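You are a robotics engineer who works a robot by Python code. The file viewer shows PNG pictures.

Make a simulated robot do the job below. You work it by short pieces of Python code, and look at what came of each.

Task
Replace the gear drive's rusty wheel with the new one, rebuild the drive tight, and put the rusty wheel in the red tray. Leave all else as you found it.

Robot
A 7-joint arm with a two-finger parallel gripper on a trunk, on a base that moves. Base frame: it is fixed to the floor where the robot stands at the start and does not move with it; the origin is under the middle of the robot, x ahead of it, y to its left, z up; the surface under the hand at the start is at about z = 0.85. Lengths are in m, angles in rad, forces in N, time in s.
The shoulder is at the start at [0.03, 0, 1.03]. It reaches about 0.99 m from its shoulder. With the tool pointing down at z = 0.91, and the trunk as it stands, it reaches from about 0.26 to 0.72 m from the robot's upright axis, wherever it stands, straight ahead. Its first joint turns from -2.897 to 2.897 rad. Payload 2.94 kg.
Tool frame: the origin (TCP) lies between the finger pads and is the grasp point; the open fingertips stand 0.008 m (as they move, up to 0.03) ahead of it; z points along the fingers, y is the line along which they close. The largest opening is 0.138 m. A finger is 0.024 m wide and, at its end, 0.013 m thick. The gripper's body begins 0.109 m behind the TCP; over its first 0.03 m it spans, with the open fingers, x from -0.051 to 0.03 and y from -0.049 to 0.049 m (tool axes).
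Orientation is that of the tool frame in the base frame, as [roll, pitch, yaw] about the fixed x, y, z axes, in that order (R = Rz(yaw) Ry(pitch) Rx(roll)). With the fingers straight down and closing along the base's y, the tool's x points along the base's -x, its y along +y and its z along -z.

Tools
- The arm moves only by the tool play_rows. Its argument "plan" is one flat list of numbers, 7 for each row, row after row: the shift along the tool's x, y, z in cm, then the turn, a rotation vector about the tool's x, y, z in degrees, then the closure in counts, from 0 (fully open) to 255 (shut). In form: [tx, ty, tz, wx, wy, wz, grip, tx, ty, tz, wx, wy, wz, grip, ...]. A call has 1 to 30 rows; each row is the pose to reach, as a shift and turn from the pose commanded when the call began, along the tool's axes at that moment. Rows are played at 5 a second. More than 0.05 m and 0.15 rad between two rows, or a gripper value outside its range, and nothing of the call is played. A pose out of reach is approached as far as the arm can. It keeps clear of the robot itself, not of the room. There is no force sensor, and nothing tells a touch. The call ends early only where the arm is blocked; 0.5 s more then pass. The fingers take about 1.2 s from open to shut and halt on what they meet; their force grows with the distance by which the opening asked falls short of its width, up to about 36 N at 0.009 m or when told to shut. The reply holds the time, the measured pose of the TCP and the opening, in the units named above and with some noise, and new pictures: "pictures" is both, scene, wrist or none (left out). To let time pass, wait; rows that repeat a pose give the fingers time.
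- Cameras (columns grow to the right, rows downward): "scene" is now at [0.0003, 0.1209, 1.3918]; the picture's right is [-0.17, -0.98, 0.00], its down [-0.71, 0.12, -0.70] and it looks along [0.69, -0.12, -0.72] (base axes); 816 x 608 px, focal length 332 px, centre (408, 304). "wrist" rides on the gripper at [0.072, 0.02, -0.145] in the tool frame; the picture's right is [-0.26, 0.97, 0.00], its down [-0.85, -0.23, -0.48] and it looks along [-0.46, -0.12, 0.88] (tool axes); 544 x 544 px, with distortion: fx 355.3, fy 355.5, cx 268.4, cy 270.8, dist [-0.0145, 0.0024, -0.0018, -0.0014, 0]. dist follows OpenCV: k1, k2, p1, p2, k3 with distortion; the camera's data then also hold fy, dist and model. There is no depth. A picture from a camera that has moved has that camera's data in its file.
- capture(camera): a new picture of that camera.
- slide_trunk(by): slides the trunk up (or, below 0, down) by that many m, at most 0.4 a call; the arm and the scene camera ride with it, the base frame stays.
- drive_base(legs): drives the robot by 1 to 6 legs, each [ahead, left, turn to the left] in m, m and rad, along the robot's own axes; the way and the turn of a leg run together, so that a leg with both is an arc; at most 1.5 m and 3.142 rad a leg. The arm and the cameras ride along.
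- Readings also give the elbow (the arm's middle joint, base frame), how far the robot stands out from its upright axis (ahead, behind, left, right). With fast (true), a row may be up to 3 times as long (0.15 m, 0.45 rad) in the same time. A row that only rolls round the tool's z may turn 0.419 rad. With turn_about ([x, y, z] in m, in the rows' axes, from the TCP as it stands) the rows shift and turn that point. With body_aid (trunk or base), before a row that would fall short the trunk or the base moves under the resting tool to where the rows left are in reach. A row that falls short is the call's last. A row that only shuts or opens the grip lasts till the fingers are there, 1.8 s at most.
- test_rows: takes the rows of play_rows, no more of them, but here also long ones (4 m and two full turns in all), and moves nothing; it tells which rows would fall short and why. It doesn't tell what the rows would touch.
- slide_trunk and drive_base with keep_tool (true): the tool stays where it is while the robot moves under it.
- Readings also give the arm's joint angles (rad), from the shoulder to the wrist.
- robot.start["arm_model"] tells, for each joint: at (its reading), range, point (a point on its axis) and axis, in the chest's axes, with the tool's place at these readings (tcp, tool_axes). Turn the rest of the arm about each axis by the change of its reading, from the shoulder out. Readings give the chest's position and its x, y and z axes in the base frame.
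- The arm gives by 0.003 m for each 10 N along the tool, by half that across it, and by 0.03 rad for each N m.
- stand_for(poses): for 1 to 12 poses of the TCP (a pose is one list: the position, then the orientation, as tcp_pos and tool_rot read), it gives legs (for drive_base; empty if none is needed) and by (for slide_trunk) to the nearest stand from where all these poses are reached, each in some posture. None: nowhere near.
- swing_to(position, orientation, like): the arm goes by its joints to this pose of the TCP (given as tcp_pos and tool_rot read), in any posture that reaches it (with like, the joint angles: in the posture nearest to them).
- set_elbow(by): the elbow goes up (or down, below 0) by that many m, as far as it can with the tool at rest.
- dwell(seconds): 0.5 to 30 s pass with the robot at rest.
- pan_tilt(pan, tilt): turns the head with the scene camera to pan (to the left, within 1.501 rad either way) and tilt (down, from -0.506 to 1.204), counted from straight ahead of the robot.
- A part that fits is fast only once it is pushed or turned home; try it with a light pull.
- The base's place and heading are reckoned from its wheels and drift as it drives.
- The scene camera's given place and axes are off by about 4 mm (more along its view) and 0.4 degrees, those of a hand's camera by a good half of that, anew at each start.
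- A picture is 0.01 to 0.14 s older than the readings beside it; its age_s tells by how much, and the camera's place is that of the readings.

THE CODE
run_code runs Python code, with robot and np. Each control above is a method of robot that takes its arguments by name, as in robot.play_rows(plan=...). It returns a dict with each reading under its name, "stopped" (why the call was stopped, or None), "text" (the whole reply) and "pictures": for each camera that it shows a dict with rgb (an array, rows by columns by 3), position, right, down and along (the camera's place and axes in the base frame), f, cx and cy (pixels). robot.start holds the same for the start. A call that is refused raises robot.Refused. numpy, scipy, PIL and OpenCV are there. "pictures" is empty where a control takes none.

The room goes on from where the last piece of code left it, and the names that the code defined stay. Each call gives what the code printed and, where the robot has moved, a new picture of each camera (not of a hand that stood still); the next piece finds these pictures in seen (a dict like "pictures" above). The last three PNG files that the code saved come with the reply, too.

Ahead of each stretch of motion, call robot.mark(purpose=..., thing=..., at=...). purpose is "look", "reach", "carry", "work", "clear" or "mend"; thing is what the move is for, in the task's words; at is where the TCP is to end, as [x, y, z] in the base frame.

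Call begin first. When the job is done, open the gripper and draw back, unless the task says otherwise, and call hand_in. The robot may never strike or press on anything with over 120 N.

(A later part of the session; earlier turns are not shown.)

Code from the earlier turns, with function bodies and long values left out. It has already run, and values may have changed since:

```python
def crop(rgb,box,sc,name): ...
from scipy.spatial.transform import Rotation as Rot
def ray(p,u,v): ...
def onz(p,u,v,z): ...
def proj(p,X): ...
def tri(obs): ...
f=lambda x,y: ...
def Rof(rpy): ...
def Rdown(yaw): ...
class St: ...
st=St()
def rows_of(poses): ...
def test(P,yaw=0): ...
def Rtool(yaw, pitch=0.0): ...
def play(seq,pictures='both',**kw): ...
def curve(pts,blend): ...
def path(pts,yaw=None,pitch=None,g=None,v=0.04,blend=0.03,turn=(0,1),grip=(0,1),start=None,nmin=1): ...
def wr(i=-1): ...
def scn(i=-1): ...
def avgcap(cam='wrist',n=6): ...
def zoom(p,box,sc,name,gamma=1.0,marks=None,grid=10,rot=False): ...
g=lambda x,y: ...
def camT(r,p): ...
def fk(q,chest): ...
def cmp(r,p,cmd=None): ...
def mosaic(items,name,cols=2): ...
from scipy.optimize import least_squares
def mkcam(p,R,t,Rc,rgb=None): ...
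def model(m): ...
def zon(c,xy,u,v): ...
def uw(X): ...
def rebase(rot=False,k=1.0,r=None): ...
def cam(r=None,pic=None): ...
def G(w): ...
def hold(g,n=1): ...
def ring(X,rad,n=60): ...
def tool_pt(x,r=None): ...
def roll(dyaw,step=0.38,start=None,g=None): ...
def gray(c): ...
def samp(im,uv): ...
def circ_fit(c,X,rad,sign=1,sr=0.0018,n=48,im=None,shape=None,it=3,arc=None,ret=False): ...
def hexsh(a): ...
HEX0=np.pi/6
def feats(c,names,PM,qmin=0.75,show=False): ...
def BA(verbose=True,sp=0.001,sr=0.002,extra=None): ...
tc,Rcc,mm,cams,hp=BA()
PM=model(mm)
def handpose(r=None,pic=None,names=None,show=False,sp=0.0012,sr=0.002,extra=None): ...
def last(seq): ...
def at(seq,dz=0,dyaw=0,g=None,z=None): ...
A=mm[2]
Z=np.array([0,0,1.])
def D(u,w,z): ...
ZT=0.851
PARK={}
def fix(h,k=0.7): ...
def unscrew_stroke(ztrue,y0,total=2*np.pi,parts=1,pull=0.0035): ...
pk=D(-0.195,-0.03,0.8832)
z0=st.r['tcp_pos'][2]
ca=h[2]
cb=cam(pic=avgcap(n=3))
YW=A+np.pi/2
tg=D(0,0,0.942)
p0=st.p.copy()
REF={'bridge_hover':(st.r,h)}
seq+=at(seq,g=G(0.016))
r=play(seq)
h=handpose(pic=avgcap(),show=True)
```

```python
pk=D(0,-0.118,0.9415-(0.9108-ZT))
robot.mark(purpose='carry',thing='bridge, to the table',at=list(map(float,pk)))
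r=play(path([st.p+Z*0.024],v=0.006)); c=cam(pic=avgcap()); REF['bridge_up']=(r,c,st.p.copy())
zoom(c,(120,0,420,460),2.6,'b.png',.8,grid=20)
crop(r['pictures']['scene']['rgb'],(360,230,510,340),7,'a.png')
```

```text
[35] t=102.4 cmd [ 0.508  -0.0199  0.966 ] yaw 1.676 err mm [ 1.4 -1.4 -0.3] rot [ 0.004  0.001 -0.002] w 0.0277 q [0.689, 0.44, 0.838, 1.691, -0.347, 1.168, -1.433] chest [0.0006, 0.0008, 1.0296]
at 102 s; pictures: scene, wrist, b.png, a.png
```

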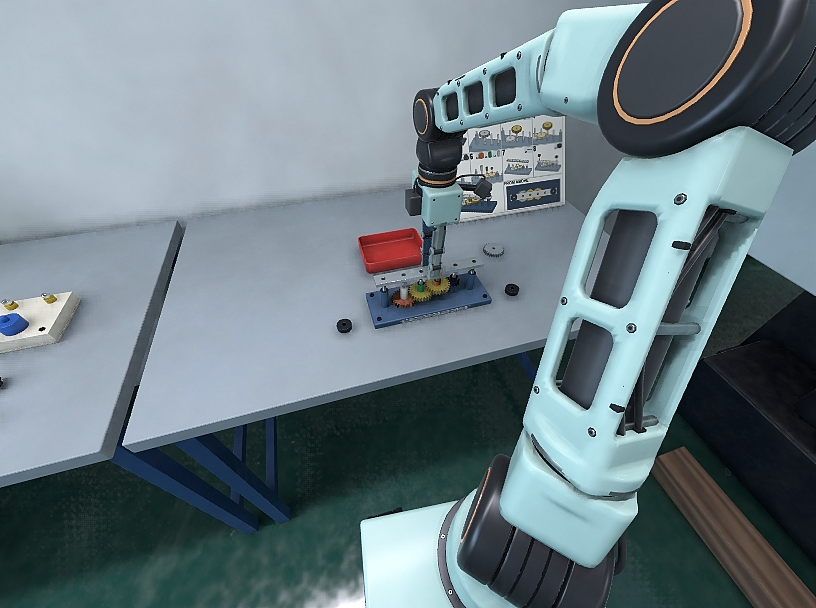

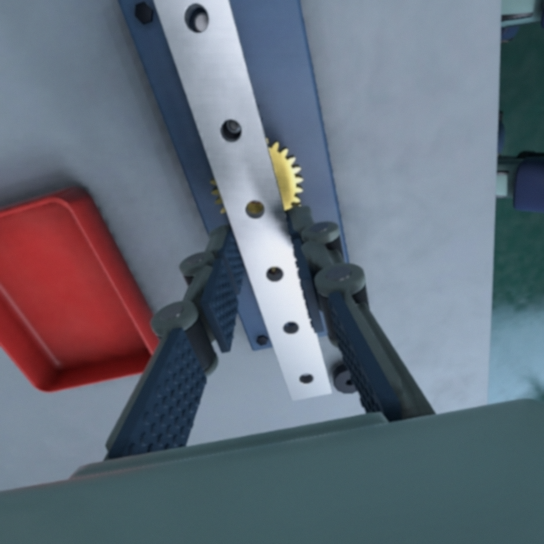

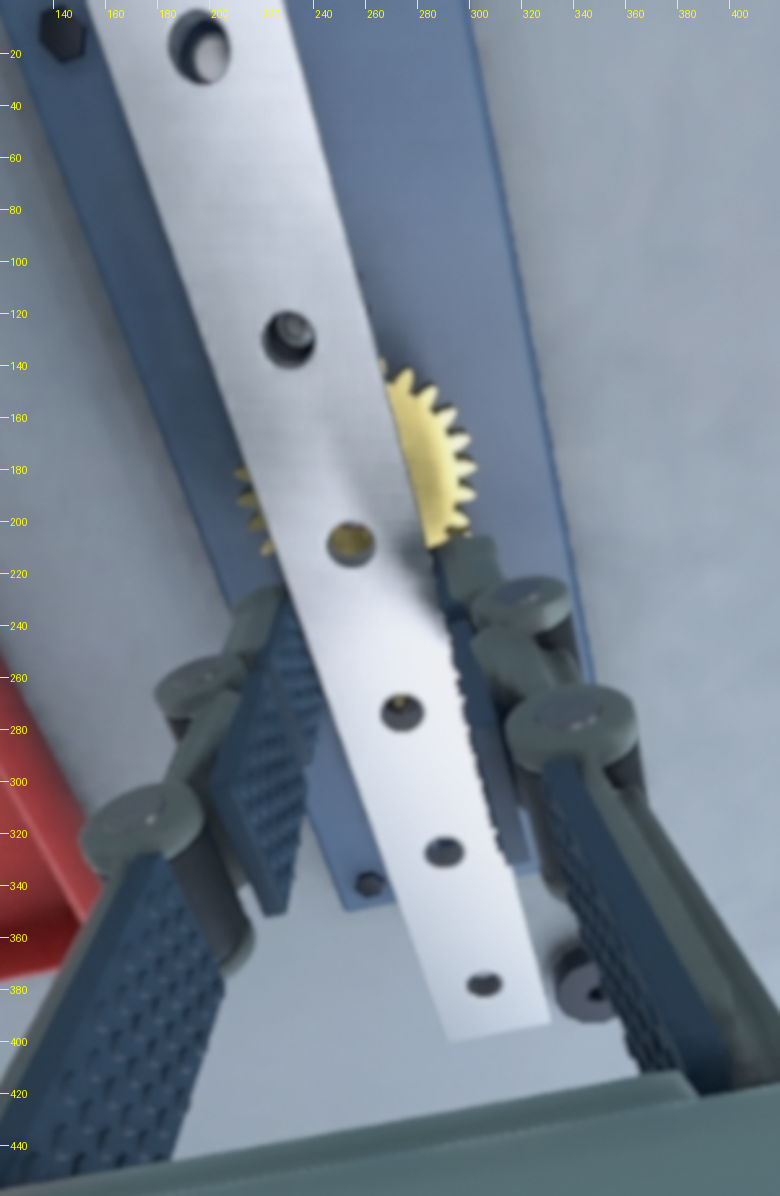

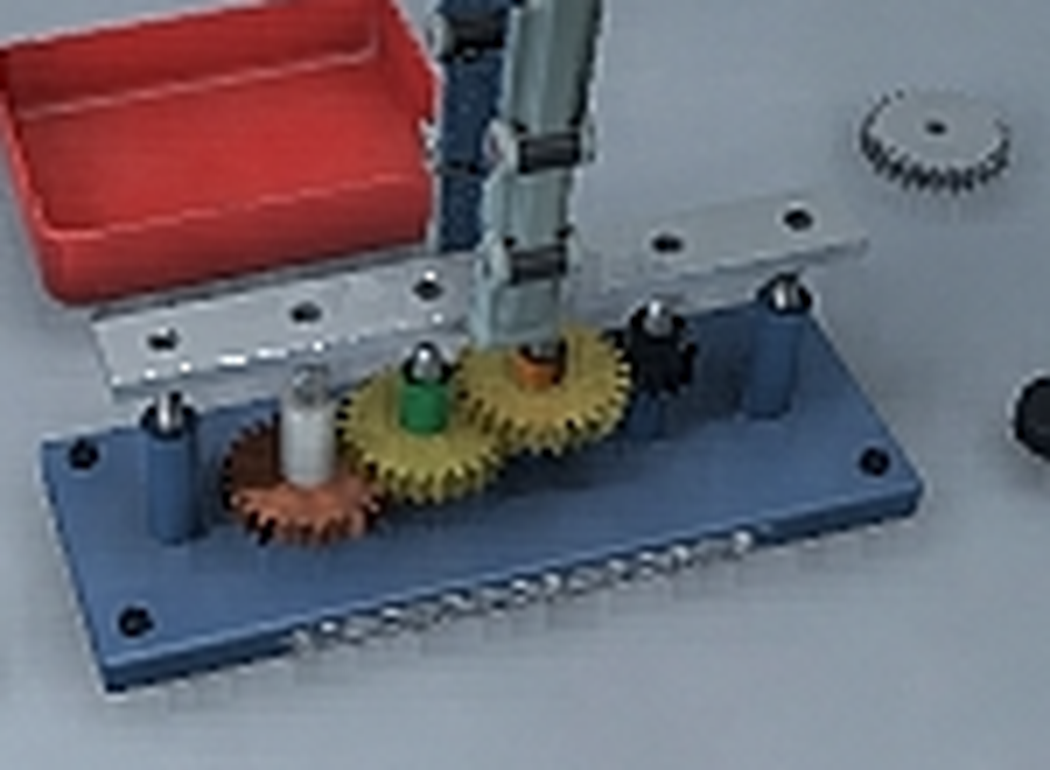

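```python
pk=D(0,-0.118,0.8808); p0=st.p.copy()
seq=path([p0+Z*0.008,pk+Z*(0.974-pk[2]),pk+Z*0.006],v=0.03,blend=[0.008,0.045]); seq+=path([pk],start=seq[-1],nmin=2)
r=play(seq); ca=cam(pic=avgcap())
robot.mark(purpose='clear',thing='bridge',at=list(map(float,st.p+Z*0.03)))
r=play(at([],g=G(0.040))); cb=cam(pic=avgcap())
PARK['bridge']=dict(p=st.p.copy(),yaw=st.yaw,pic=cb,r=r,held=ca)
mosaic([(ca,(0,0,400,440),1.8,.8,None,20),(cb,(0,0,400,440),1.8,.8,None,20)],'a.png')
def bridge_holes(c,z0):
    # holes of the bridge in the tool frame
    ctl=mkcam(np.zeros(3),Rot.identity(),tc,Rcc,c['rgb']); out=[]
    for x in [-0.0568-0.0014,-0.019-0.0014,0.019-0.0014,0.0568-0.0014]:
        X,rad,q=circ_fit(ctl,[x,0,z0],0.0046,1); out.append(np.r_[X[:2]*1e3,rad*1e3,q])
    return np.round(out,2)
for c_ in (REF['bridge_grip'][1][2],REF['bridge_up'][1],ca,cb): print(bridge_holes(c_,0.0229))
```

```text
[36] t=104.9 cmd [ 0.3907 -0.0323  0.8808] yaw 1.676 err mm [0.1 0.  1.8] rot [ 0.006  0.001 -0.002] w 0.0277 q [0.894, 0.244, 0.88, 2.201, -0.257, 0.799, -1.522] chest [0.0006, 0.0008, 1.0297]
[37] t=105.5 cmd [ 0.3907 -0.0323  0.8808] yaw 1.676 err mm [0.2 0.2 1.7] rot [ 0.006  0.001 -0.002] w 0.0402 q [0.892, 0.246, 0.878, 2.201, -0.258, 0.799, -1.52] chest [0.0006, 0.0008, 1.0297]
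[[-57.93   0.24   4.52   0.94]
 [-20.18   0.21   4.57   1.  ]
 [ 17.7    0.1    4.6    1.  ]
 [ 55.58   0.02   4.65   1.  ]]
[[-57.79   0.25   4.39   1.  ]
 [-20.08   0.21   4.47   1.  ]
 [ 17.75   0.13   4.58   1.  ]
 [ 55.58   0.08   4.61   1.  ]]
[[-57.81   0.21   4.39   1.  ]
 [-20.07   0.18   4.47   1.  ]
 [ 17.73   0.09   4.51   1.  ]
 [ 55.55   0.03   4.57   1.  ]]
[[-57.14   0.29   4.39   1.  ]
 [-19.57   0.29   4.43   1.  ]
 [ 18.03   0.22   4.49   1.  ]
 [ 55.68   0.18   4.55   1.  ]]
at 106 s; pictures: scene, wrist, a.png
```

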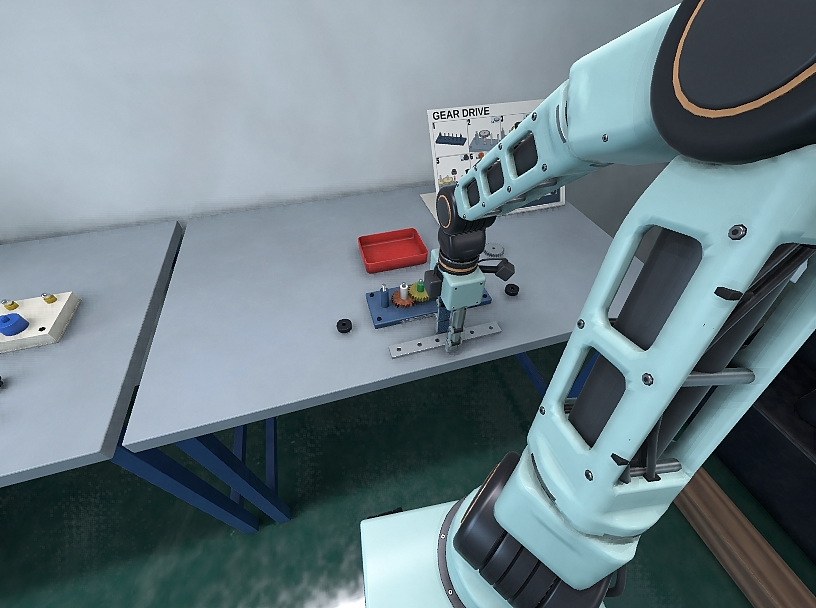

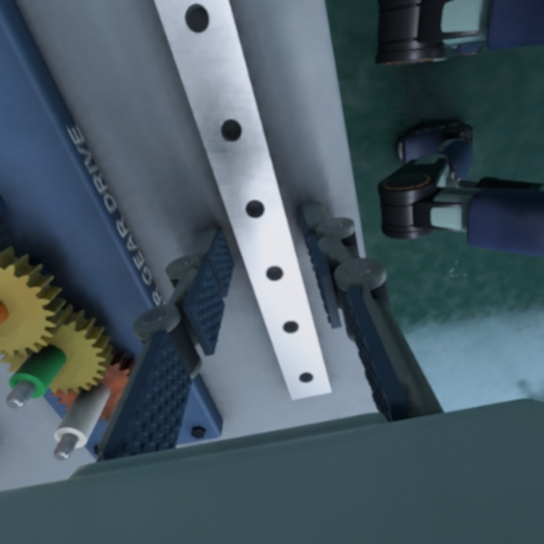

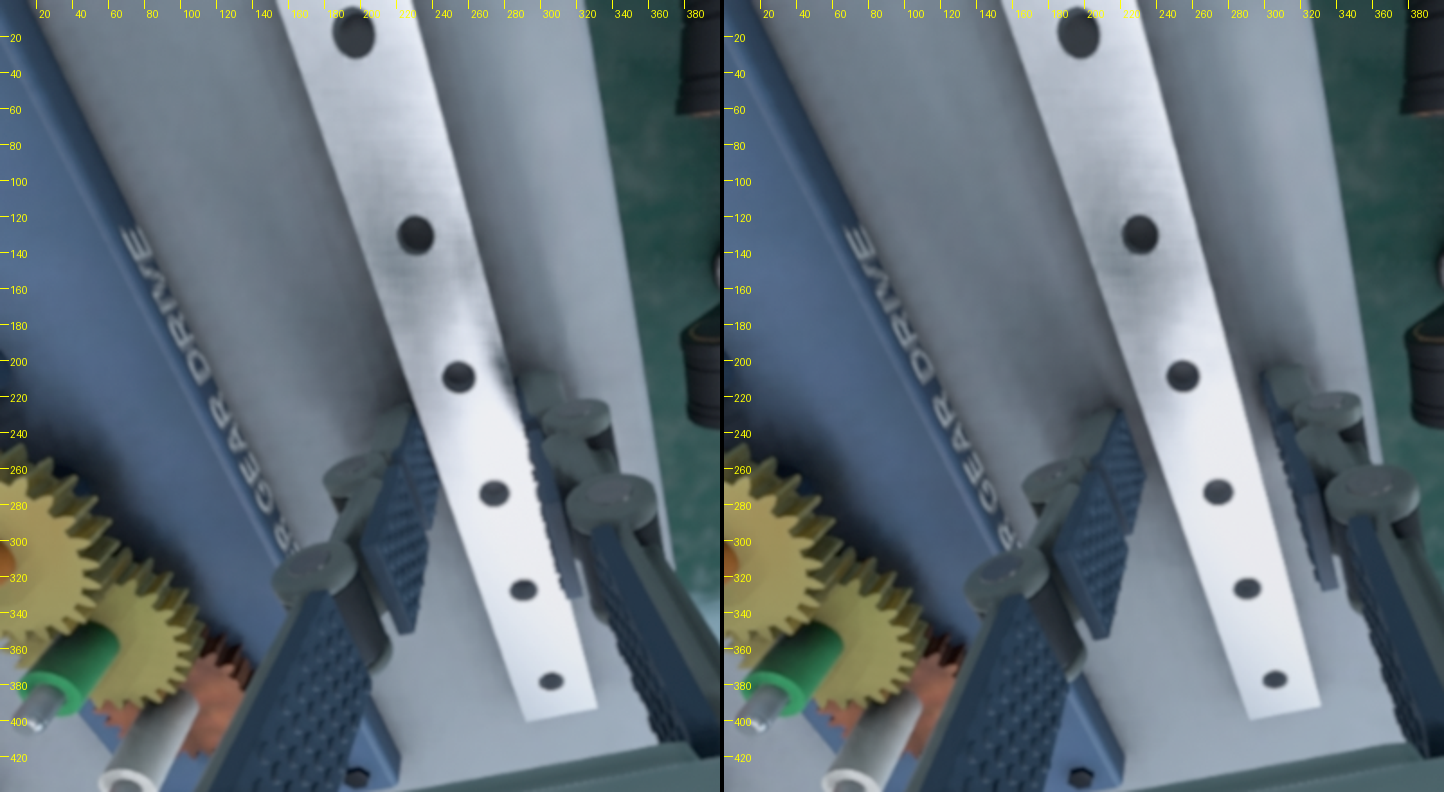

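```python
ZT=0.850
AX={i:PM['h%d'%i]*[1,1,0] for i in (1,2,3,4)}
tg=AX[3]+Z*0.965; p0=st.p.copy()
robot.mark(purpose='reach',thing='orange spacer',at=list(map(float,AX[3]+Z*0.93)))
r=play(path([p0+Z*(0.975-p0[2]),tg+Z*0.01,tg],v=0.035,blend=[0.04,0.01],g=G(0.045),grip=(0.3,1)))
c=cam(pic=avgcap()); REF['open1']=(r,c)
zoom(c,(130,0,400,400),3,'b.png',.8,grid=20)
```

```text
[38] t=107.6 cmd [ 0.51   -0.0388  0.965 ] yaw 1.676 err mm [-1.2 -1.3  0.8] rot [ 0.004  0.003 -0.002] w 0.0451 q [0.717, 0.449, 0.831, 1.681, -0.351, 1.173, -1.47] chest [0.0004, 0.0009, 1.0297]
at 108 s; pictures: scene, wrist, b.png
```

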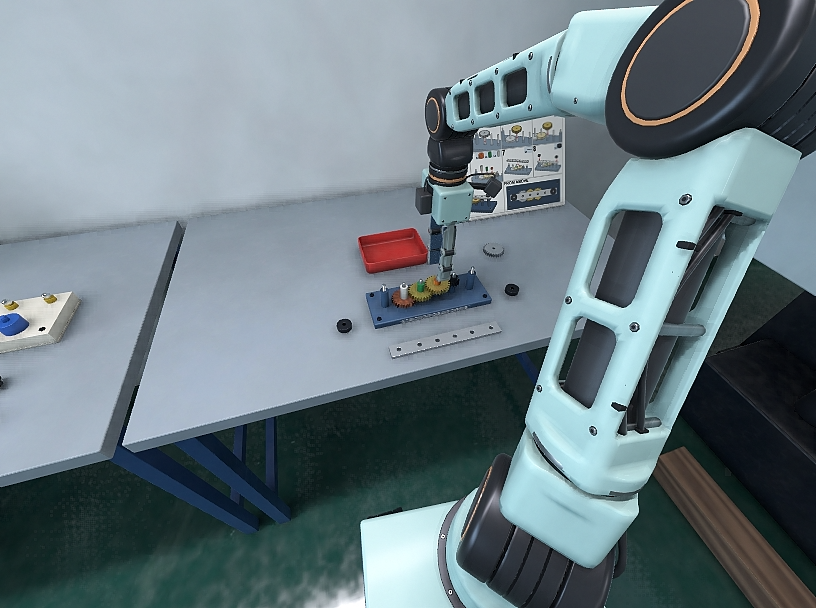

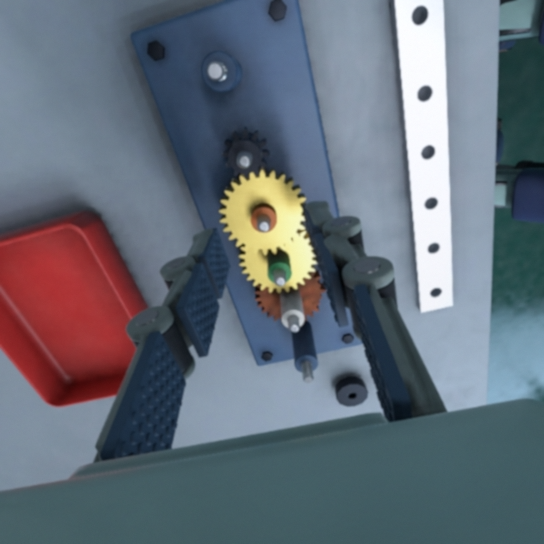

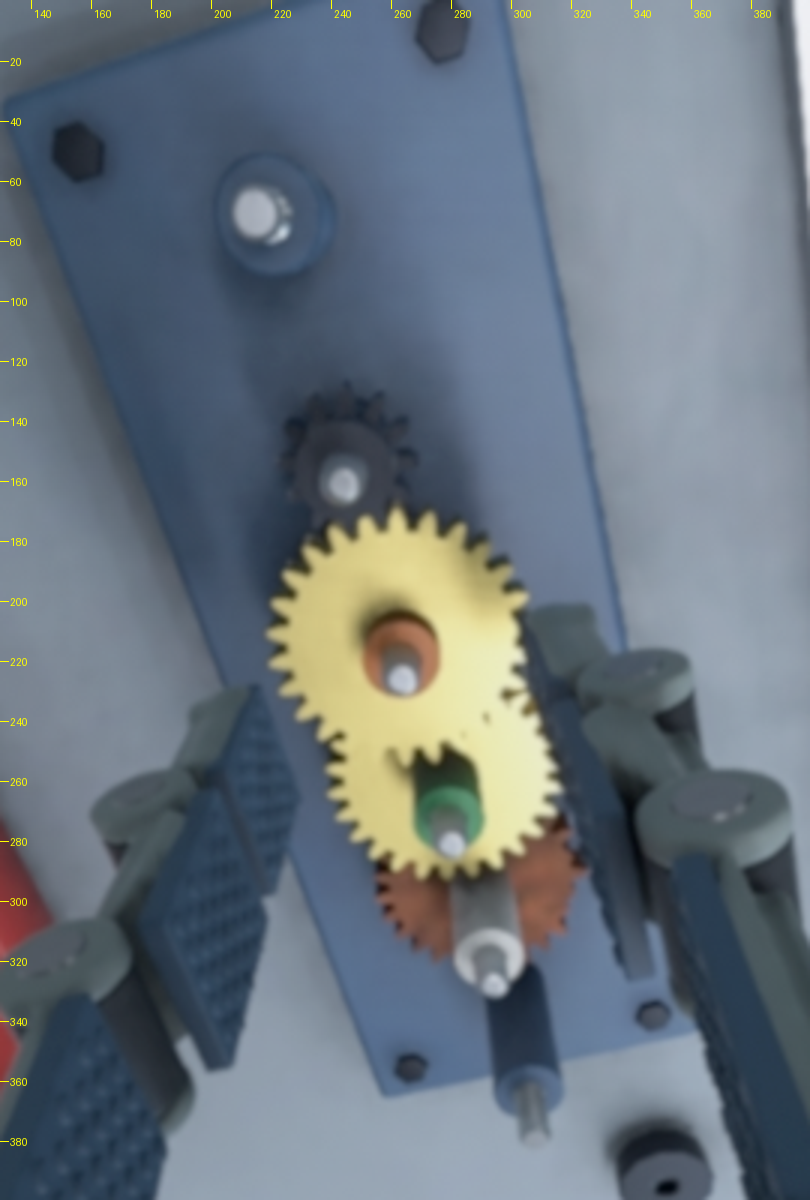

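```python
from scipy.spatial import ConvexHull
def bolt_shape(c,X,hh=0.0035):
    v=(X-c['position']); sh=v[:2]/-v[2]*hh/2
    an=A-np.pi/6+HEX0+np.arange(6)*np.pi/3; hx=np.stack([np.cos(an),np.sin(an)],1)*0.00485/np.cos(np.pi/6)
    E=ConvexHull(np.r_[hx+sh,hx-sh]).equations
    def f(a):
        d=np.stack([np.cos(a),np.sin(a)],1)@E[:,:2].T
        return np.where(d>1e-6,-E[:,2]/np.maximum(d,1e-6),1).min(1)/0.00485
    return f
def feats(c,names,PM,qmin=0.75,show=False):
    out=[]
    for n in names:
        uv=proj(c,PM[n])[0]
        if not(9<uv[0]<535 and 9<uv[1]<478-0.17*uv[0]) or (PM[n]-c['position'])@c['along']<0.05: continue
        if n[0]=='h': X,rad,q=circ_fit(c,PM[n],0.0046,1); ok=abs(rad-.0046)<.0005
        elif n[0]=='t': X,rad,q=circ_fit(c,PM[n],RT[n],-1,sr=0.0016); ok=abs(rad-RT[n])<.0004
        else: X,rad,q=circ_fit(c,PM[n],0.00485,1,shape=bolt_shape(c,PM[n]),im=c['rgb'][:,:,2].astype(float),sr=0.0025,it=4); ok=abs(rad-.00485)<.0005
        if show: print(n,np.round((X-PM[n])[:2]*1e3,2),round(rad*1e3,2),round(q,2))
        if q>=qmin and ok: out.append((n,*proj(c,X)[0]))
    return out
BO=['bFL','bFR','bBL','bBR']
h=handpose(r,REF['open1'][1],names=BO,show=True); c=h[2]
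hb=handpose(PARK['bridge']['r'],PARK['bridge']['pic'],names=BO,show=True)
zoom(c,(205,115,335,345),5.5,'a.png',1.0)
zoom(hb[2],(0,235,170,470),5,'b.png',.8)
```

```text
bFL [-0.78 -0.74] 4.4 0.79
bFR [-0.82 -0.24] 4.68 0.92
bBL [-0.66 -0.72] 4.28 0.83
bBR [-0.69 -0.18] 4.53 1.0
   seen ['bFR', 'bBR'] true [509.58 -39.94 965.47] true-cmd [-0.43 -1.14  0.47] rot [ 3.8  2.8 -2.5] cost 0.3
bFL [0.98 1.87] 4.29 0.67
bBL [-1.34  2.8 ] 7.13 0.58
   seen [] true [390.9 -32.1 882.5] true-cmd [-119.11    6.69  -82.5 ] rot [ 5.9  1.2 -2.4] cost 0.0
at 108 s; pictures: a.png, b.png
```

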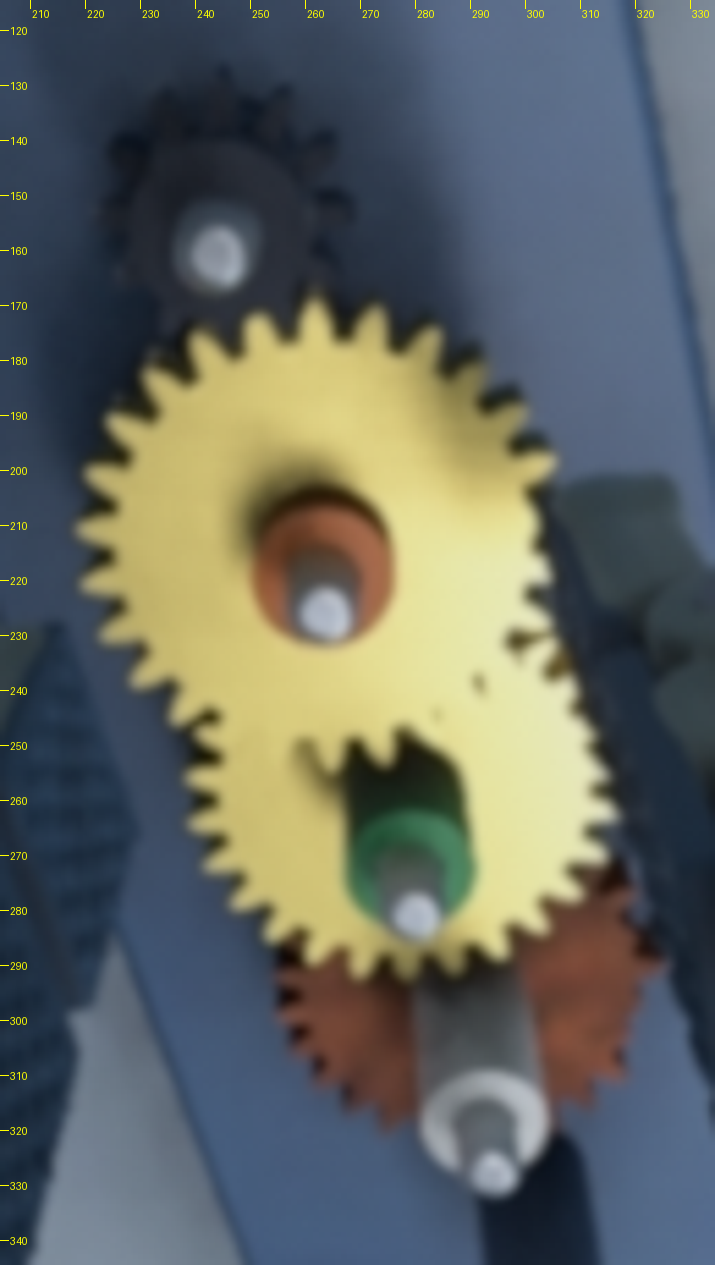

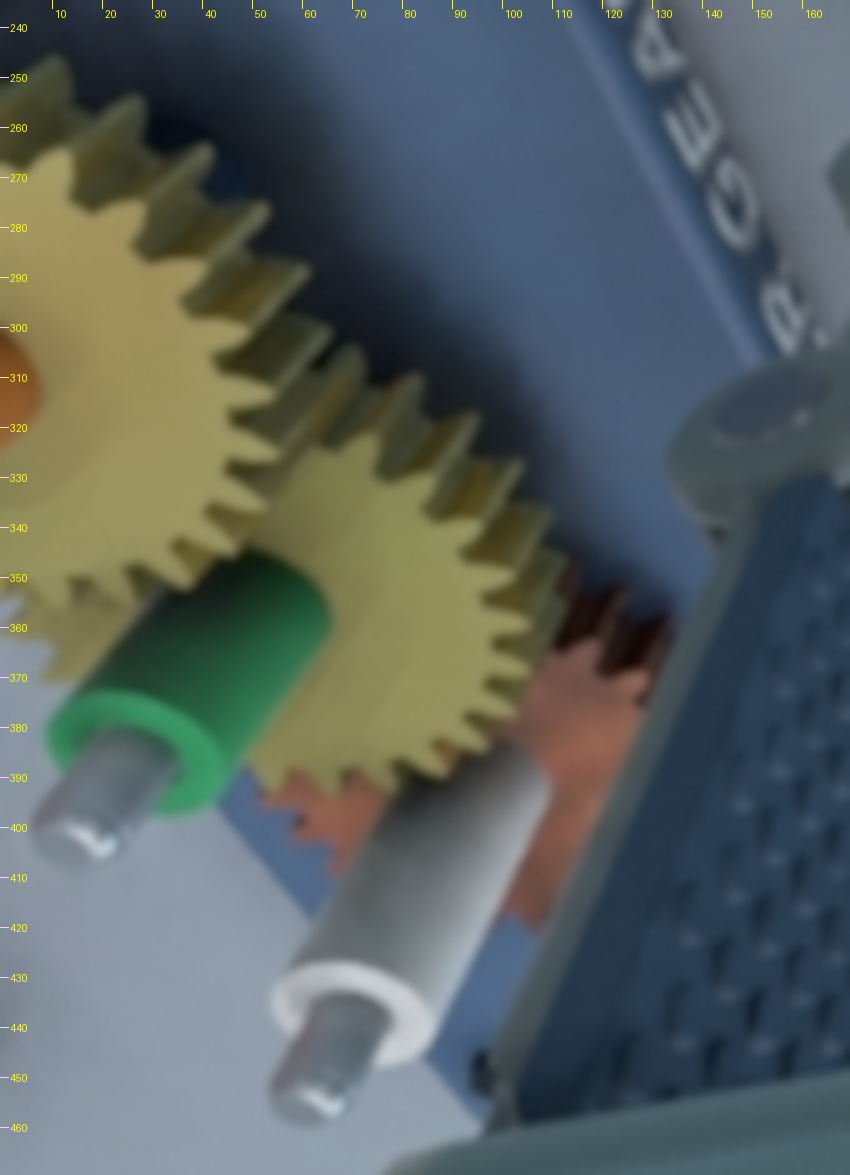

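```python
r38=REF['open1'][0]; c0_=cam(r38,REF['open1'][1]); ob=feats(c0_,BO,PM,qmin=0.7); print(ob)
def boltc(c,n):
    X,rad,q=circ_fit(c,PM[n],0.0045,1,shape=bolt_shape(c,PM[n]),im=c['rgb'][:,:,2].astype(float),sr=0.0025,it=4); return (n,*proj(c,X)[0])
ob=[boltc(c0_,n) for n in BO]
tips={4:(244.3,161),3:(263.6,226.2),2:(280.2,281),1:(294,327.7)}
sp_={3:(263.3,218.7),2:(279.2,272.5),1:(292.2,319)}
g3=[(261.7,168.5),(273,169.8),(284,174),(293,180.5),(300,188.5),(305.8,198),(250.5,171.5),(239.5,174.5),(230.5,181.5),(223.5,190),(219.5,200),(218.3,210.5),(219,221),(222.5,231),(228.5,239.5),(236,246),(264.5,254),(275,253.5)]
g2=[(238,255.5),(238.8,265),(241.5,273),(246.5,280),(252.5,286),(260.5,290),(269.5,292.5),(278.5,292.5),(287.5,291.5),(296.5,288.5),(304,284),(310.5,278),(315,270.5),(317,263)]
g1=[(254.8,291),(254.8,299.5),(257,305.5),(261,312),(267,317),(275,321),(312,316),(318.5,310.5),(325.5,290)]
p0=np.array(r38['tcp_pos']);R0=Rof(r38['tool_rot'])
def res(x):
    cc=mkcam(p0+x[:3],Rot.from_rotvec(x[3:6])*R0,tc,Rcc);o=list(x[:6]/np.array([.001]*3+[.002]*3))
    for n,u,v in ob: o+=list((proj(cc,PM[n])[0]-[u,v])/0.25)
    for i,uv in tips.items(): o+=list((proj(cc,AX[i]+Z*x[6])[0]-uv)/0.3)
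    for i,uv in sp_.items(): o+=list((proj(cc,AX[i]+Z*x[7])[0]-uv)/0.3)
    o+=list((proj(cc,PM['kR']*[1,1,0]+Z*x[12])[0]-(214.5,70.5))/0.3)+[(x[12]-.9265)/.002]
    for i,gg,z in((3,g3,x[8]),(2,g2,x[9]),(1,g1,x[10])):
        o+=[(np.linalg.norm((onz(cc,*uv,z)-AX[i])[:2])-x[11])/(0.0003 if i>1 else 0.0008) for uv in gg]
    return np.array(o)
sol=least_squares(res,np.r_[np.zeros(6),.92,.91,.9,.889,.878,.027,.926],x_scale=1e-3); x=sol.x
print(sol.cost,x,np.sqrt(np.diag(np.linalg.inv(sol.jac.T@sol.jac)))); print(np.round(sol.fun,1))
c38=mkcam(p0+x[:3],Rot.from_rotvec(x[3:6])*R0,tc,Rcc,c0_['rgb']); print('true',p0+x[:3],st.p)
for i,gg,z in((3,g3,x[8]),(2,g2,x[9]),(1,g1,x[10])):
    an=np.sort([np.degrees(np.arctan2(*(onz(c38,*uv,z)-AX[i])[1::-1])) for uv in gg]); print(i,np.round(an,1),np.round(np.diff(an),1))
for i,uvs,z in((3,[(250.3,218.5),(276.3,218.5)],x[7]),(1,[(280.5,319),(304,319)],x[7]),(3,[(256.7,221),(270,221)],.913)): print(np.linalg.norm(onz(c38,*uvs[0],z)-onz(c38,*uvs[1],z)))
```

```text
[('bFL', np.float64(347.3726092820696), np.float64(338.1227377695183)), ('bFR', np.float64(277.13236428452933), np.float64(9.74831030658197)), ('bBR', np.float64(155.5873902907246), np.float64(50.3770254725529))]
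33.964690635915694 [ 0.0007  0.0005  0.0005 -0.0016  0.001   0.0003  0.9201  0.9093  0.9002  0.8895  0.8777  0.0281  0.9277] [0.0001 0.0001 0.0002 0.0011 0.0013 0.0006 0.0003 0.0003 0.0004 0.0003 0.0007 0.0001 0.0011]
[ 0.7  0.5  0.5 -0.8  0.5  0.1 -1.2  0.4 -1.6 -0.  -0.2  0.4  0.3 -1.3 -1.9  0.  -1.1 -0.2 -1.7 -0.  -1.1  0.1  0.1  2.8 -0.4  0.6  1.3 -2.6  0.3  0.   0.6
  0.6  0.  -0.6 -1.3 -1.7 -0.1 -1.9  1.1  1.   1.5  0.9  0.   0.8  1.1  0.7  0.1 -2.2 -0.   0.1  0.1  0.7  0.5  1.9  0.9  0.5 -1.5 -1.1 -0.6 -0.2  0.4 -0.
 -1.2 -0.8 -0.3 -0.3  0.1  0.   0.1 -0.1  0.1 -0.3]
true [ 0.5095 -0.0396  0.9663] [ 0.51   -0.0388  0.965 ]
3 [-167.4 -153.  -139.4 -125.6 -111.3  -97.7  -83.7  -69.9  -56.   -42.2  -28.5  -14.7   -0.7   13.5   27.4   40.7   81.8   96.2] [14.4 13.6 13.8 14.3 13.6 14.  13.8 14.  13.7 13.7 13.8 14.  14.1 13.9 13.3 41.1 14.3]
2 [-15.1   0.1  13.7  27.4  40.7  54.3  68.4  82.   95.9 110.4 123.8 137.5 151.4 163.9] [15.3 13.6 13.6 13.3 13.6 14.2 13.6 13.8 14.5 13.5 13.7 13.8 12.5]
1 [-15.6   0.7  12.9  27.2  41.3  56.9 122.2 137.  178.1] [16.3 12.2 14.4 14.1 15.6 65.2 14.8 41.1]
0.015648290120119382
0.0165465916429866
0.007887865164536101
at 108 s; pictures: none, as the robot has not moved
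```

```python
ct=mkcam(np.zeros(3),Rot.identity(),tc,Rcc)
def tipz(u,v,sx=1):
    o,d=ray(ct,u,v); return o+d*(sx*0.0115-o[0])/d[0]
print(tipz(228.7,224.5),tipz(287.8,209.5),tipz(210.5,228.7),tipz(306.5,204.3),tipz(203,231),tipz(315,202))
PM.update({'t%d'%i:AX[i]+Z*0.9201 for i in AX}); PM['tR']=PM['kR']*[1,1,0]+Z*0.9277; PM['tL']=PM['kL']*[1,1,0]+Z*0.9277
RT={'t%d'%i:0.0027 for i in AX}; RT['tR']=RT['tL']=0.0033
def feats(c,names,PM,qmin=0.75,show=False):
    out=[]
    for n in names:
        uv=proj(c,PM[n])[0]
        if not(9<uv[0]<535 and 9<uv[1]<478-0.17*uv[0]) or (PM[n]-c['position'])@c['along']<0.05: continue
        if n[0]=='h': X,rad,q=circ_fit(c,PM[n],0.0046,1); ok=abs(rad-.0046)<.0005
        elif n[0]=='t': X,rad,q=circ_fit(c,PM[n],RT[n],-1,sr=0.0016); ok=abs(rad-RT[n])<.0005
        else: X,rad,q=circ_fit(c,PM[n],0.0045,1,shape=bolt_shape(c,PM[n]),im=c['rgb'][:,:,2].astype(float),sr=0.0025,it=4); ok=abs(rad-.0045)<.0004; q+=0.1
        if show: print(n,np.round((X-PM[n])[:2]*1e3,2),round(rad*1e3,2),round(q,2))
        if q>=qmin and ok: out.append((n,*proj(c,X)[0]))
    return out
TI=['t1','t2','t3','t4','tR']
feats(c38,BO+TI,PM,show=True)
```

```text
[ 0.0115 -0.016   0.0288] [0.0115 0.0158 0.0282] [ 0.0115 -0.0262  0.0297] [0.0115 0.0256 0.0287] [ 0.0115 -0.0303  0.0292] [0.0115 0.03   0.0288]
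bFL [-0.27 -0.06] 4.4 0.89
bFR [-0.23  0.04] 4.69 1.02
bBL [-0.06 -0.1 ] 4.28 0.93
bBR [0.09 0.15] 4.55 1.1
t1 [-0.55  0.73] 2.83 0.75
t2 [-0.36 -0.06] 2.52 0.9
t3 [-0.3  -0.09] 2.57 0.9
t4 [-0.3   0.02] 2.55 0.85
tR [0.06 0.07] 3.08 1.0
at 108 s; pictures: none, as the robot has not moved
```

```python
st.p=st.p+0.8*(np.array([0.5095,-0.0396,0.9663])-st.p)
GS=G(0.0095); GSO=G(0.030)
WT={1:0.878,2:0.8893,3:0.9002}
tg=AX[3]+Z*(WT[3]+0.0315)
seq=path([tg],v=0.015,g=GSO,grip=(0,.7)); seq+=at(seq)
r=play(seq); ha=handpose(pic=avgcap(),names=BO+['t2','t4','tR'],show=True)
r=play(at([],g=GS)); cb=cam(pic=avgcap()); REF['orange_grip']=(r,ha,cb,st.p.copy())
mosaic([(ha[2],(200,170,340,320),5,.9),(cb,(200,170,340,320),5,.9)],'a.png')
```

```text
[39] t=109.1 cmd [ 0.51   -0.0388  0.9317] yaw 1.676 err mm [-1.3  0.2 -0.8] rot [ 0.003  0.001 -0.003] w 0.0304 q [0.696, 0.485, 0.805, 1.733, -0.386, 1.091, -1.44] chest [0.0005, 0.0008, 1.0297]
bFL [-0.46 -1.04] 4.25 0.48
bBL [-0.72 -0.35] 4.23 0.85
bBR [-0.93  0.75] 4.52 1.1
t2 [-1.26  0.22] 2.73 0.73
t4 [-0.24  0.52] 3.3 0.79
tR [-1.    0.64] 3.02 0.96
   seen ['bBR', 'tR'] true [509.69 -39.25 930.97] true-cmd [-0.32 -0.45 -0.73] rot [ 2.3  1.4 -3.7] cost 0.7
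[40] t=109.9 cmd [ 0.51   -0.0388  0.9317] yaw 1.676 err mm [-0.9  0.3 -0.7] rot [ 0.003  0.001 -0.003] w 0.016 q [0.696, 0.485, 0.805, 1.731, -0.386, 1.091, -1.44] chest [0.0006, 0.0008, 1.0297]
at 110 s; pictures: scene, wrist, a.png
```

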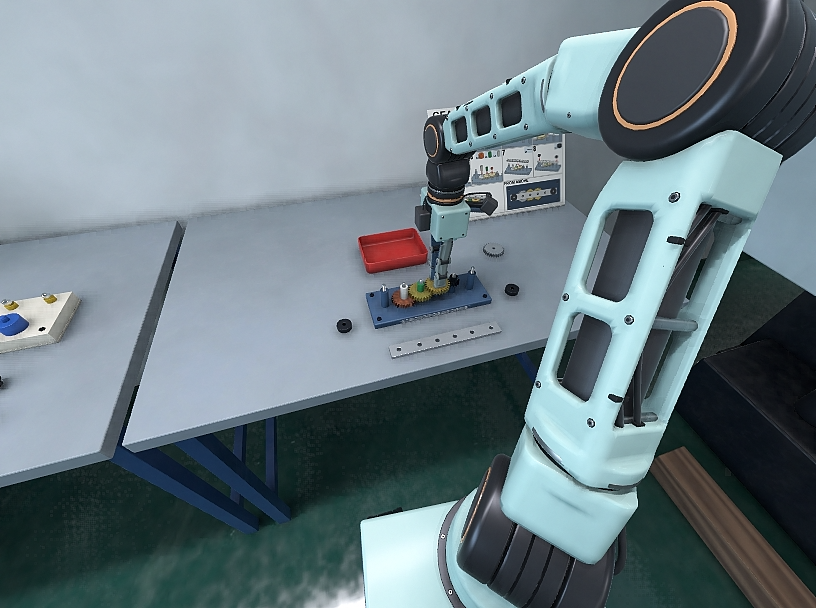

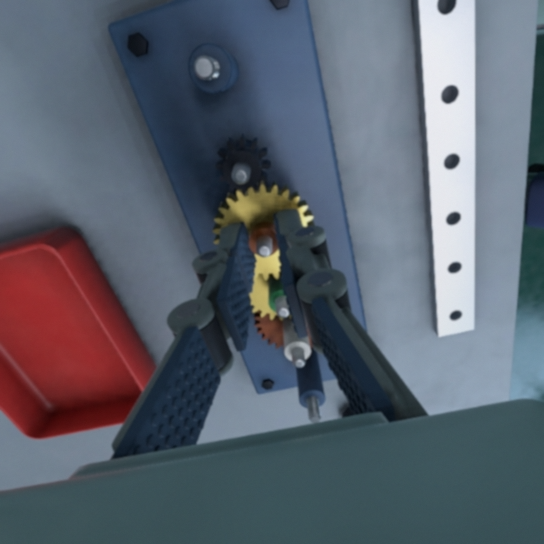

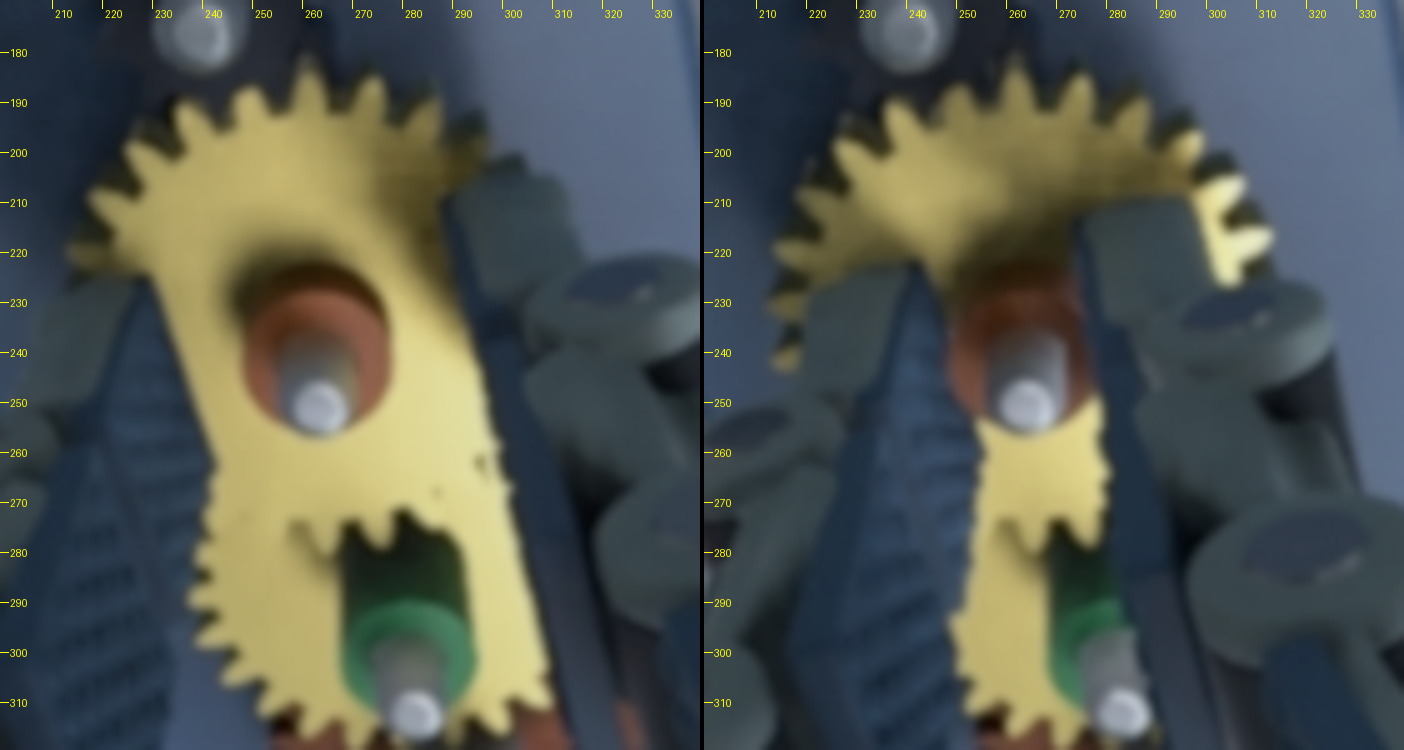

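```python
def carry_to_table(name,pk,lift,zc=0.975,yaw=None,gopen=None,v=0.035):
    robot.mark(purpose='carry',thing=name+', to the table',at=list(map(float,pk)))
    p0=st.p.copy(); zc=max(zc,p0[2]+lift+0.012)
    seq=path([p0+Z*lift],v=0.012)
    # keep the speed at the joint of the two pieces
    seq=[(p0+Z*lift*k/3*(0.5+0.5*k/3),st.yaw,0,st.g) for k in (1,2,3)] if lift<0.03 else [(p0+Z*lift*k/4*(0.5+0.5*k/4),st.yaw,0,st.g) for k in (1,2,3,4)]
    seq+=path([p0*[1,1,0]+Z*zc,pk*[1,1,0]+Z*zc,pk+Z*0.005],start=seq[-1],v=v,blend=[0.012,0.045],yaw=yaw,turn=(0.1,0.9))
    seq+=path([pk],start=seq[-1],nmin=2)
    r=play(seq); ca=cam(pic=avgcap(n=4))
    if r['stopped']: return ca,ca
    robot.mark(purpose='clear',thing=name,at=list(map(float,st.p+Z*0.03)))
    r=play(at([],g=gopen)); cb=cam(pic=avgcap(n=4))
    PARK[name]=dict(p=st.p.copy(),yaw=st.yaw,pic=cb,r=r,held=ca)
    return ca,cb
ca,cb=carry_to_table('orange spacer',D(-0.165,-0.105,0.8807),0.023,gopen=GSO)
mosaic([(ca,(200,170,340,320),5,.9),(cb,(200,170,340,320),5,.9)],'a.png')
```

```text
[41] t=113.1 cmd [ 0.4209 -0.1951  0.8807] yaw 1.676 err mm [ 0.3  0.1 -1.1] rot [-0.001  0.    -0.002] w 0.016 q [1.089, 0.438, 0.763, 1.953, -0.384, 0.901, -1.803] chest [0.0005, 0.0009, 1.0296]
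[42] t=113.9 cmd [ 0.4209 -0.1951  0.8807] yaw 1.676 err mm [-0.9 -0.8  0.3] rot [-0.001  0.    -0.002] w 0.03 q [1.089, 0.438, 0.763, 1.955, -0.386, 0.899, -1.803] chest [0.0004, 0.0008, 1.0296]
at 114 s; pictures: scene, wrist, a.png
```

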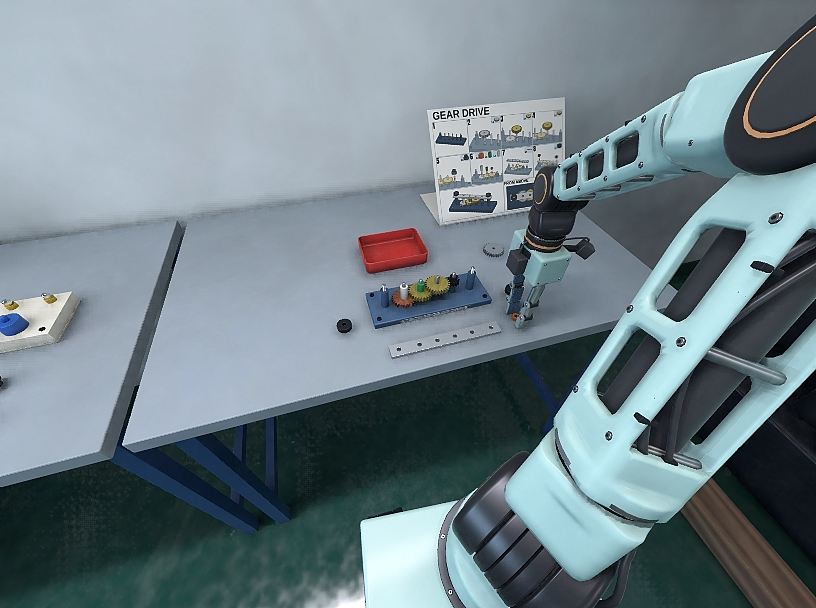

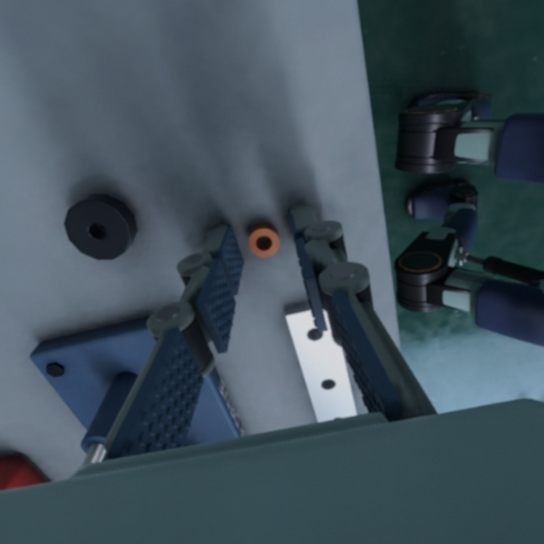

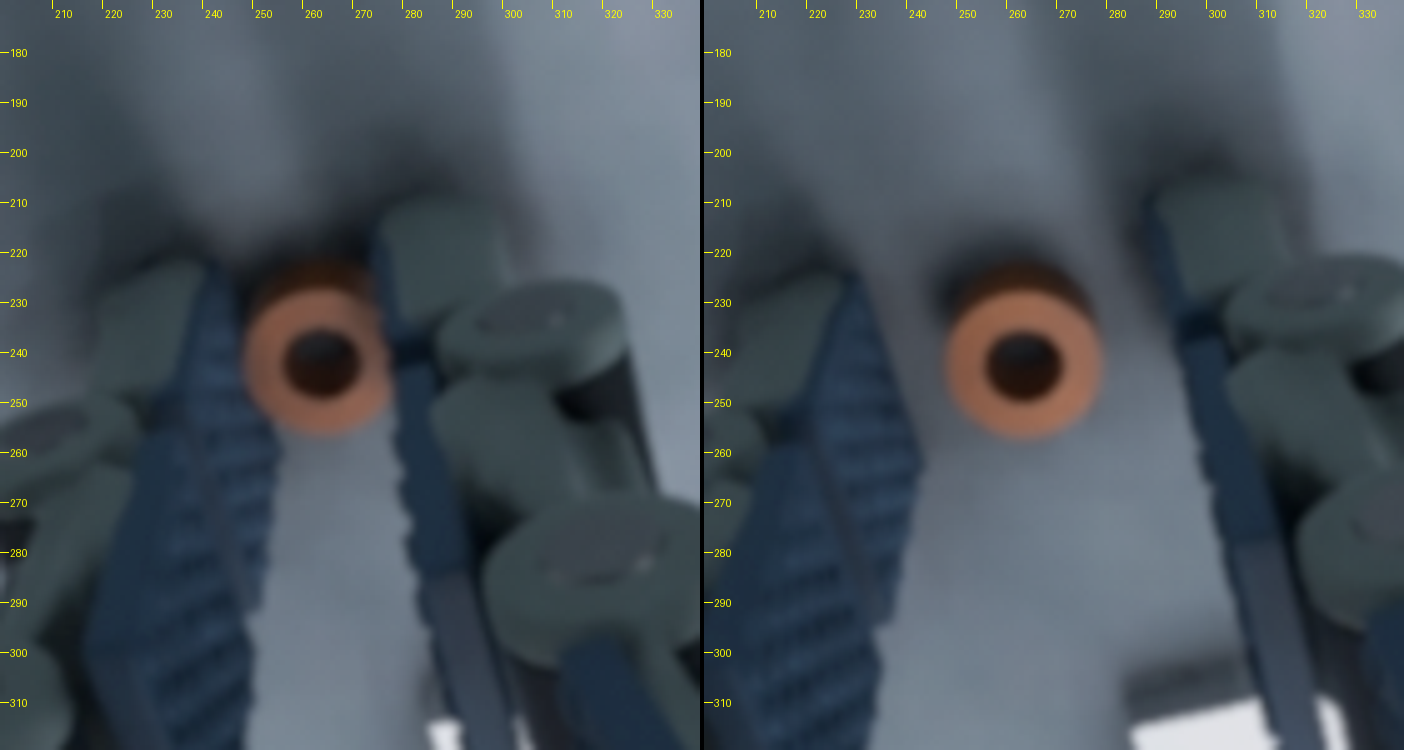

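```python
def reach(name,tg,g,zc=0.975,yaw=None,v=0.04,slow=0.022,g_early=False):
    robot.mark(purpose='reach',thing=name,at=list(map(float,tg)))
    p0=st.p.copy()
    seq=path([p0*[1,1,0]+Z*zc,tg*[1,1,0]+Z*zc,tg+Z*slow],v=v,blend=[min(0.045,max(0.01,zc-p0[2]-0.03)),min(0.04,zc-tg[2]-slow)],yaw=yaw,g=g,grip=(0.25,0.8),turn=(0.15,0.9))
    seq+=path([tg],start=seq[-1],v=0.013)
    return play(seq)
r=reach('green spacer',AX[2]+Z*0.9322,GSO)
ha=handpose(pic=avgcap(),names=BO+['t3','t4','tR'],show=True)
zoom(ha[2],(200,170,340,320),5,'a.png',.9)
```

```text
[43] t=116.8 cmd [ 0.506  -0.0011  0.9322] yaw 1.676 err mm [ 0.2 -0.8 -0.6] rot [-0.002  0.001 -0.002] w 0.03 q [0.646, 0.483, 0.84, 1.751, -0.401, 1.091, -1.346] chest [0.0007, 0.0008, 1.0299]
bFL [-0.11  0.28] 3.45 0.58
bBL [ 0.05 -0.53] 4.28 0.93
t3 [-0.42 -0.43] 2.45 1.0
t4 [-0.46 -0.38] 2.43 0.75
   seen ['bBL', 't3'] true [506.5   -1.5  931.71] true-cmd [ 0.47 -0.4  -0.49] rot [-2.2  2.  -0.4] cost 0.8
at 117 s; pictures: scene, wrist, a.png
```

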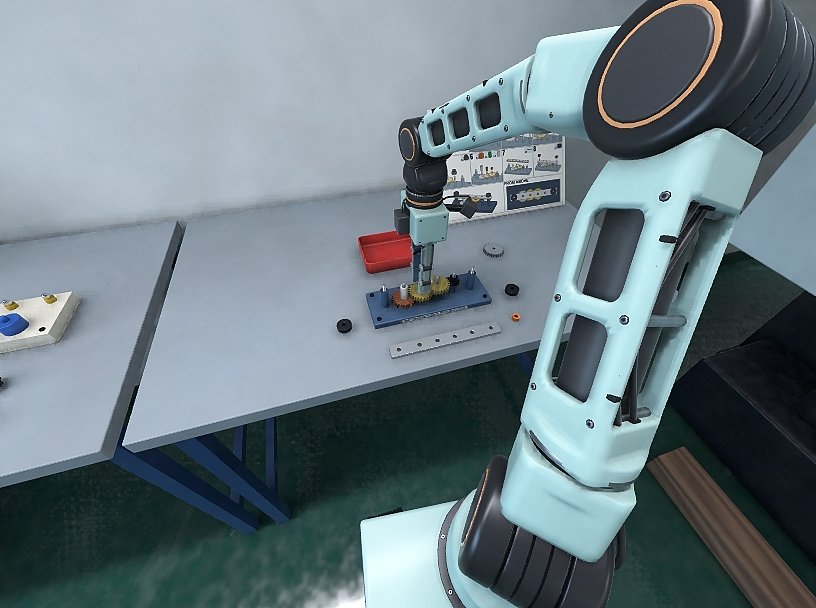

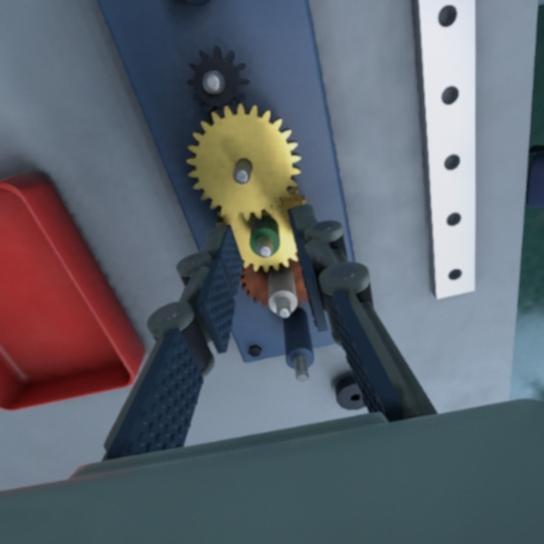

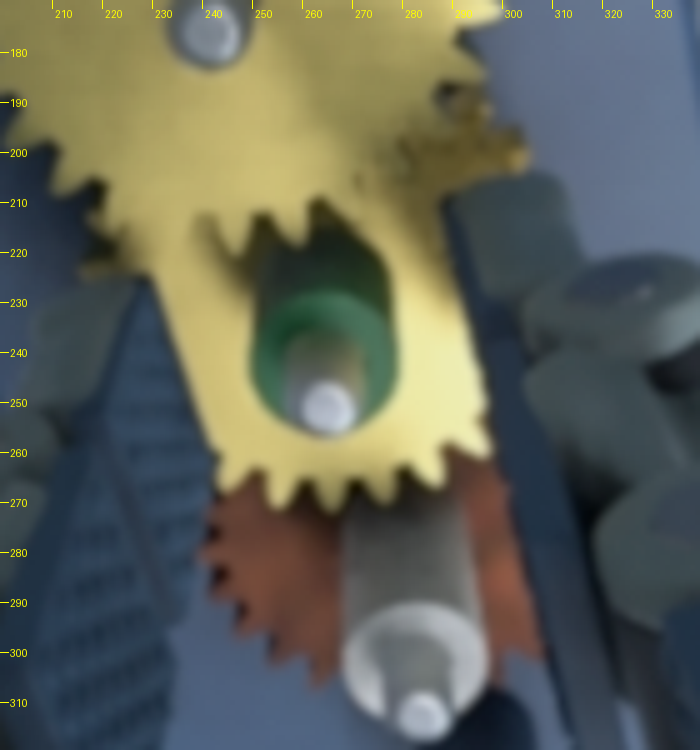

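```python
r=play(at([],g=GS)); cg=cam(pic=avgcap()); REF['green_grip']=(r,ha,cg,st.p.copy())
assert 0.014<r['gripper_width']<0.0175
ca,cb=carry_to_table('green spacer',D(0.165,-0.105,0.8922),0.034,zc=0.985,gopen=GSO)
r=reach('white spacer',AX[1]+Z*0.9222,GSO)
ha=handpose(pic=avgcap(),names=BO+['t2','t3','t4','tR'],show=True)
mosaic([(cg,(200,170,340,320),4,.9),(ca,(200,170,340,320),4,.9),(cb,(200,170,340,320),4,.9),(ha[2],(200,170,340,320),4,.9)],'a.png')
```

```text
[44] t=117.9 cmd [ 0.506  -0.0011  0.9322] yaw 1.676 err mm [ 0.1 -0.9 -0.3] rot [-0.002  0.    -0.002] w 0.0159 q [0.646, 0.483, 0.84, 1.751, -0.401, 1.091, -1.346] chest [0.0006, 0.0008, 1.0299]
[45] t=121.4 cmd [0.3863 0.1331 0.8922] yaw 1.676 err mm [ 0.1 -0.6 -1.1] rot [-0.003  0.002 -0.004] w 0.0159 q [0.485, 0.304, 0.953, 2.129, -0.326, 0.862, -1.009] chest [0.0007, 0.0008, 1.03]
[46] t=122.2 cmd [0.3863 0.1331 0.8922] yaw 1.676 err mm [ 0.  -0.6 -1. ] rot [-0.003  0.002 -0.004] w 0.03 q [0.487, 0.304, 0.953, 2.129, -0.326, 0.862, -1.009] chest [0.0006, 0.0008, 1.03]
[47] t=124.9 cmd [0.5021 0.0366 0.9222] yaw 1.676 err mm [ 0.8  0.4 -0.6] rot [-0.002  0.002 -0.004] w 0.03 q [0.578, 0.499, 0.855, 1.772, -0.424, 1.07, -1.244] chest [0.0006, 0.0008, 1.0298]
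bFL [2.18 0.39] 4.93 0.41
bBL [ 0.44 -0.25] 4.22 1.06
t2 [0.14 0.13] 2.46 1.0
t3 [0.11 0.04] 2.4 0.79
   seen ['bBL', 't2'] true [502.61  36.76 922.1 ] true-cmd [ 0.55  0.17 -0.1 ] rot [-1.8  3.1 -2.6] cost 0.9
at 125 s; pictures: scene, wrist, a.png
```

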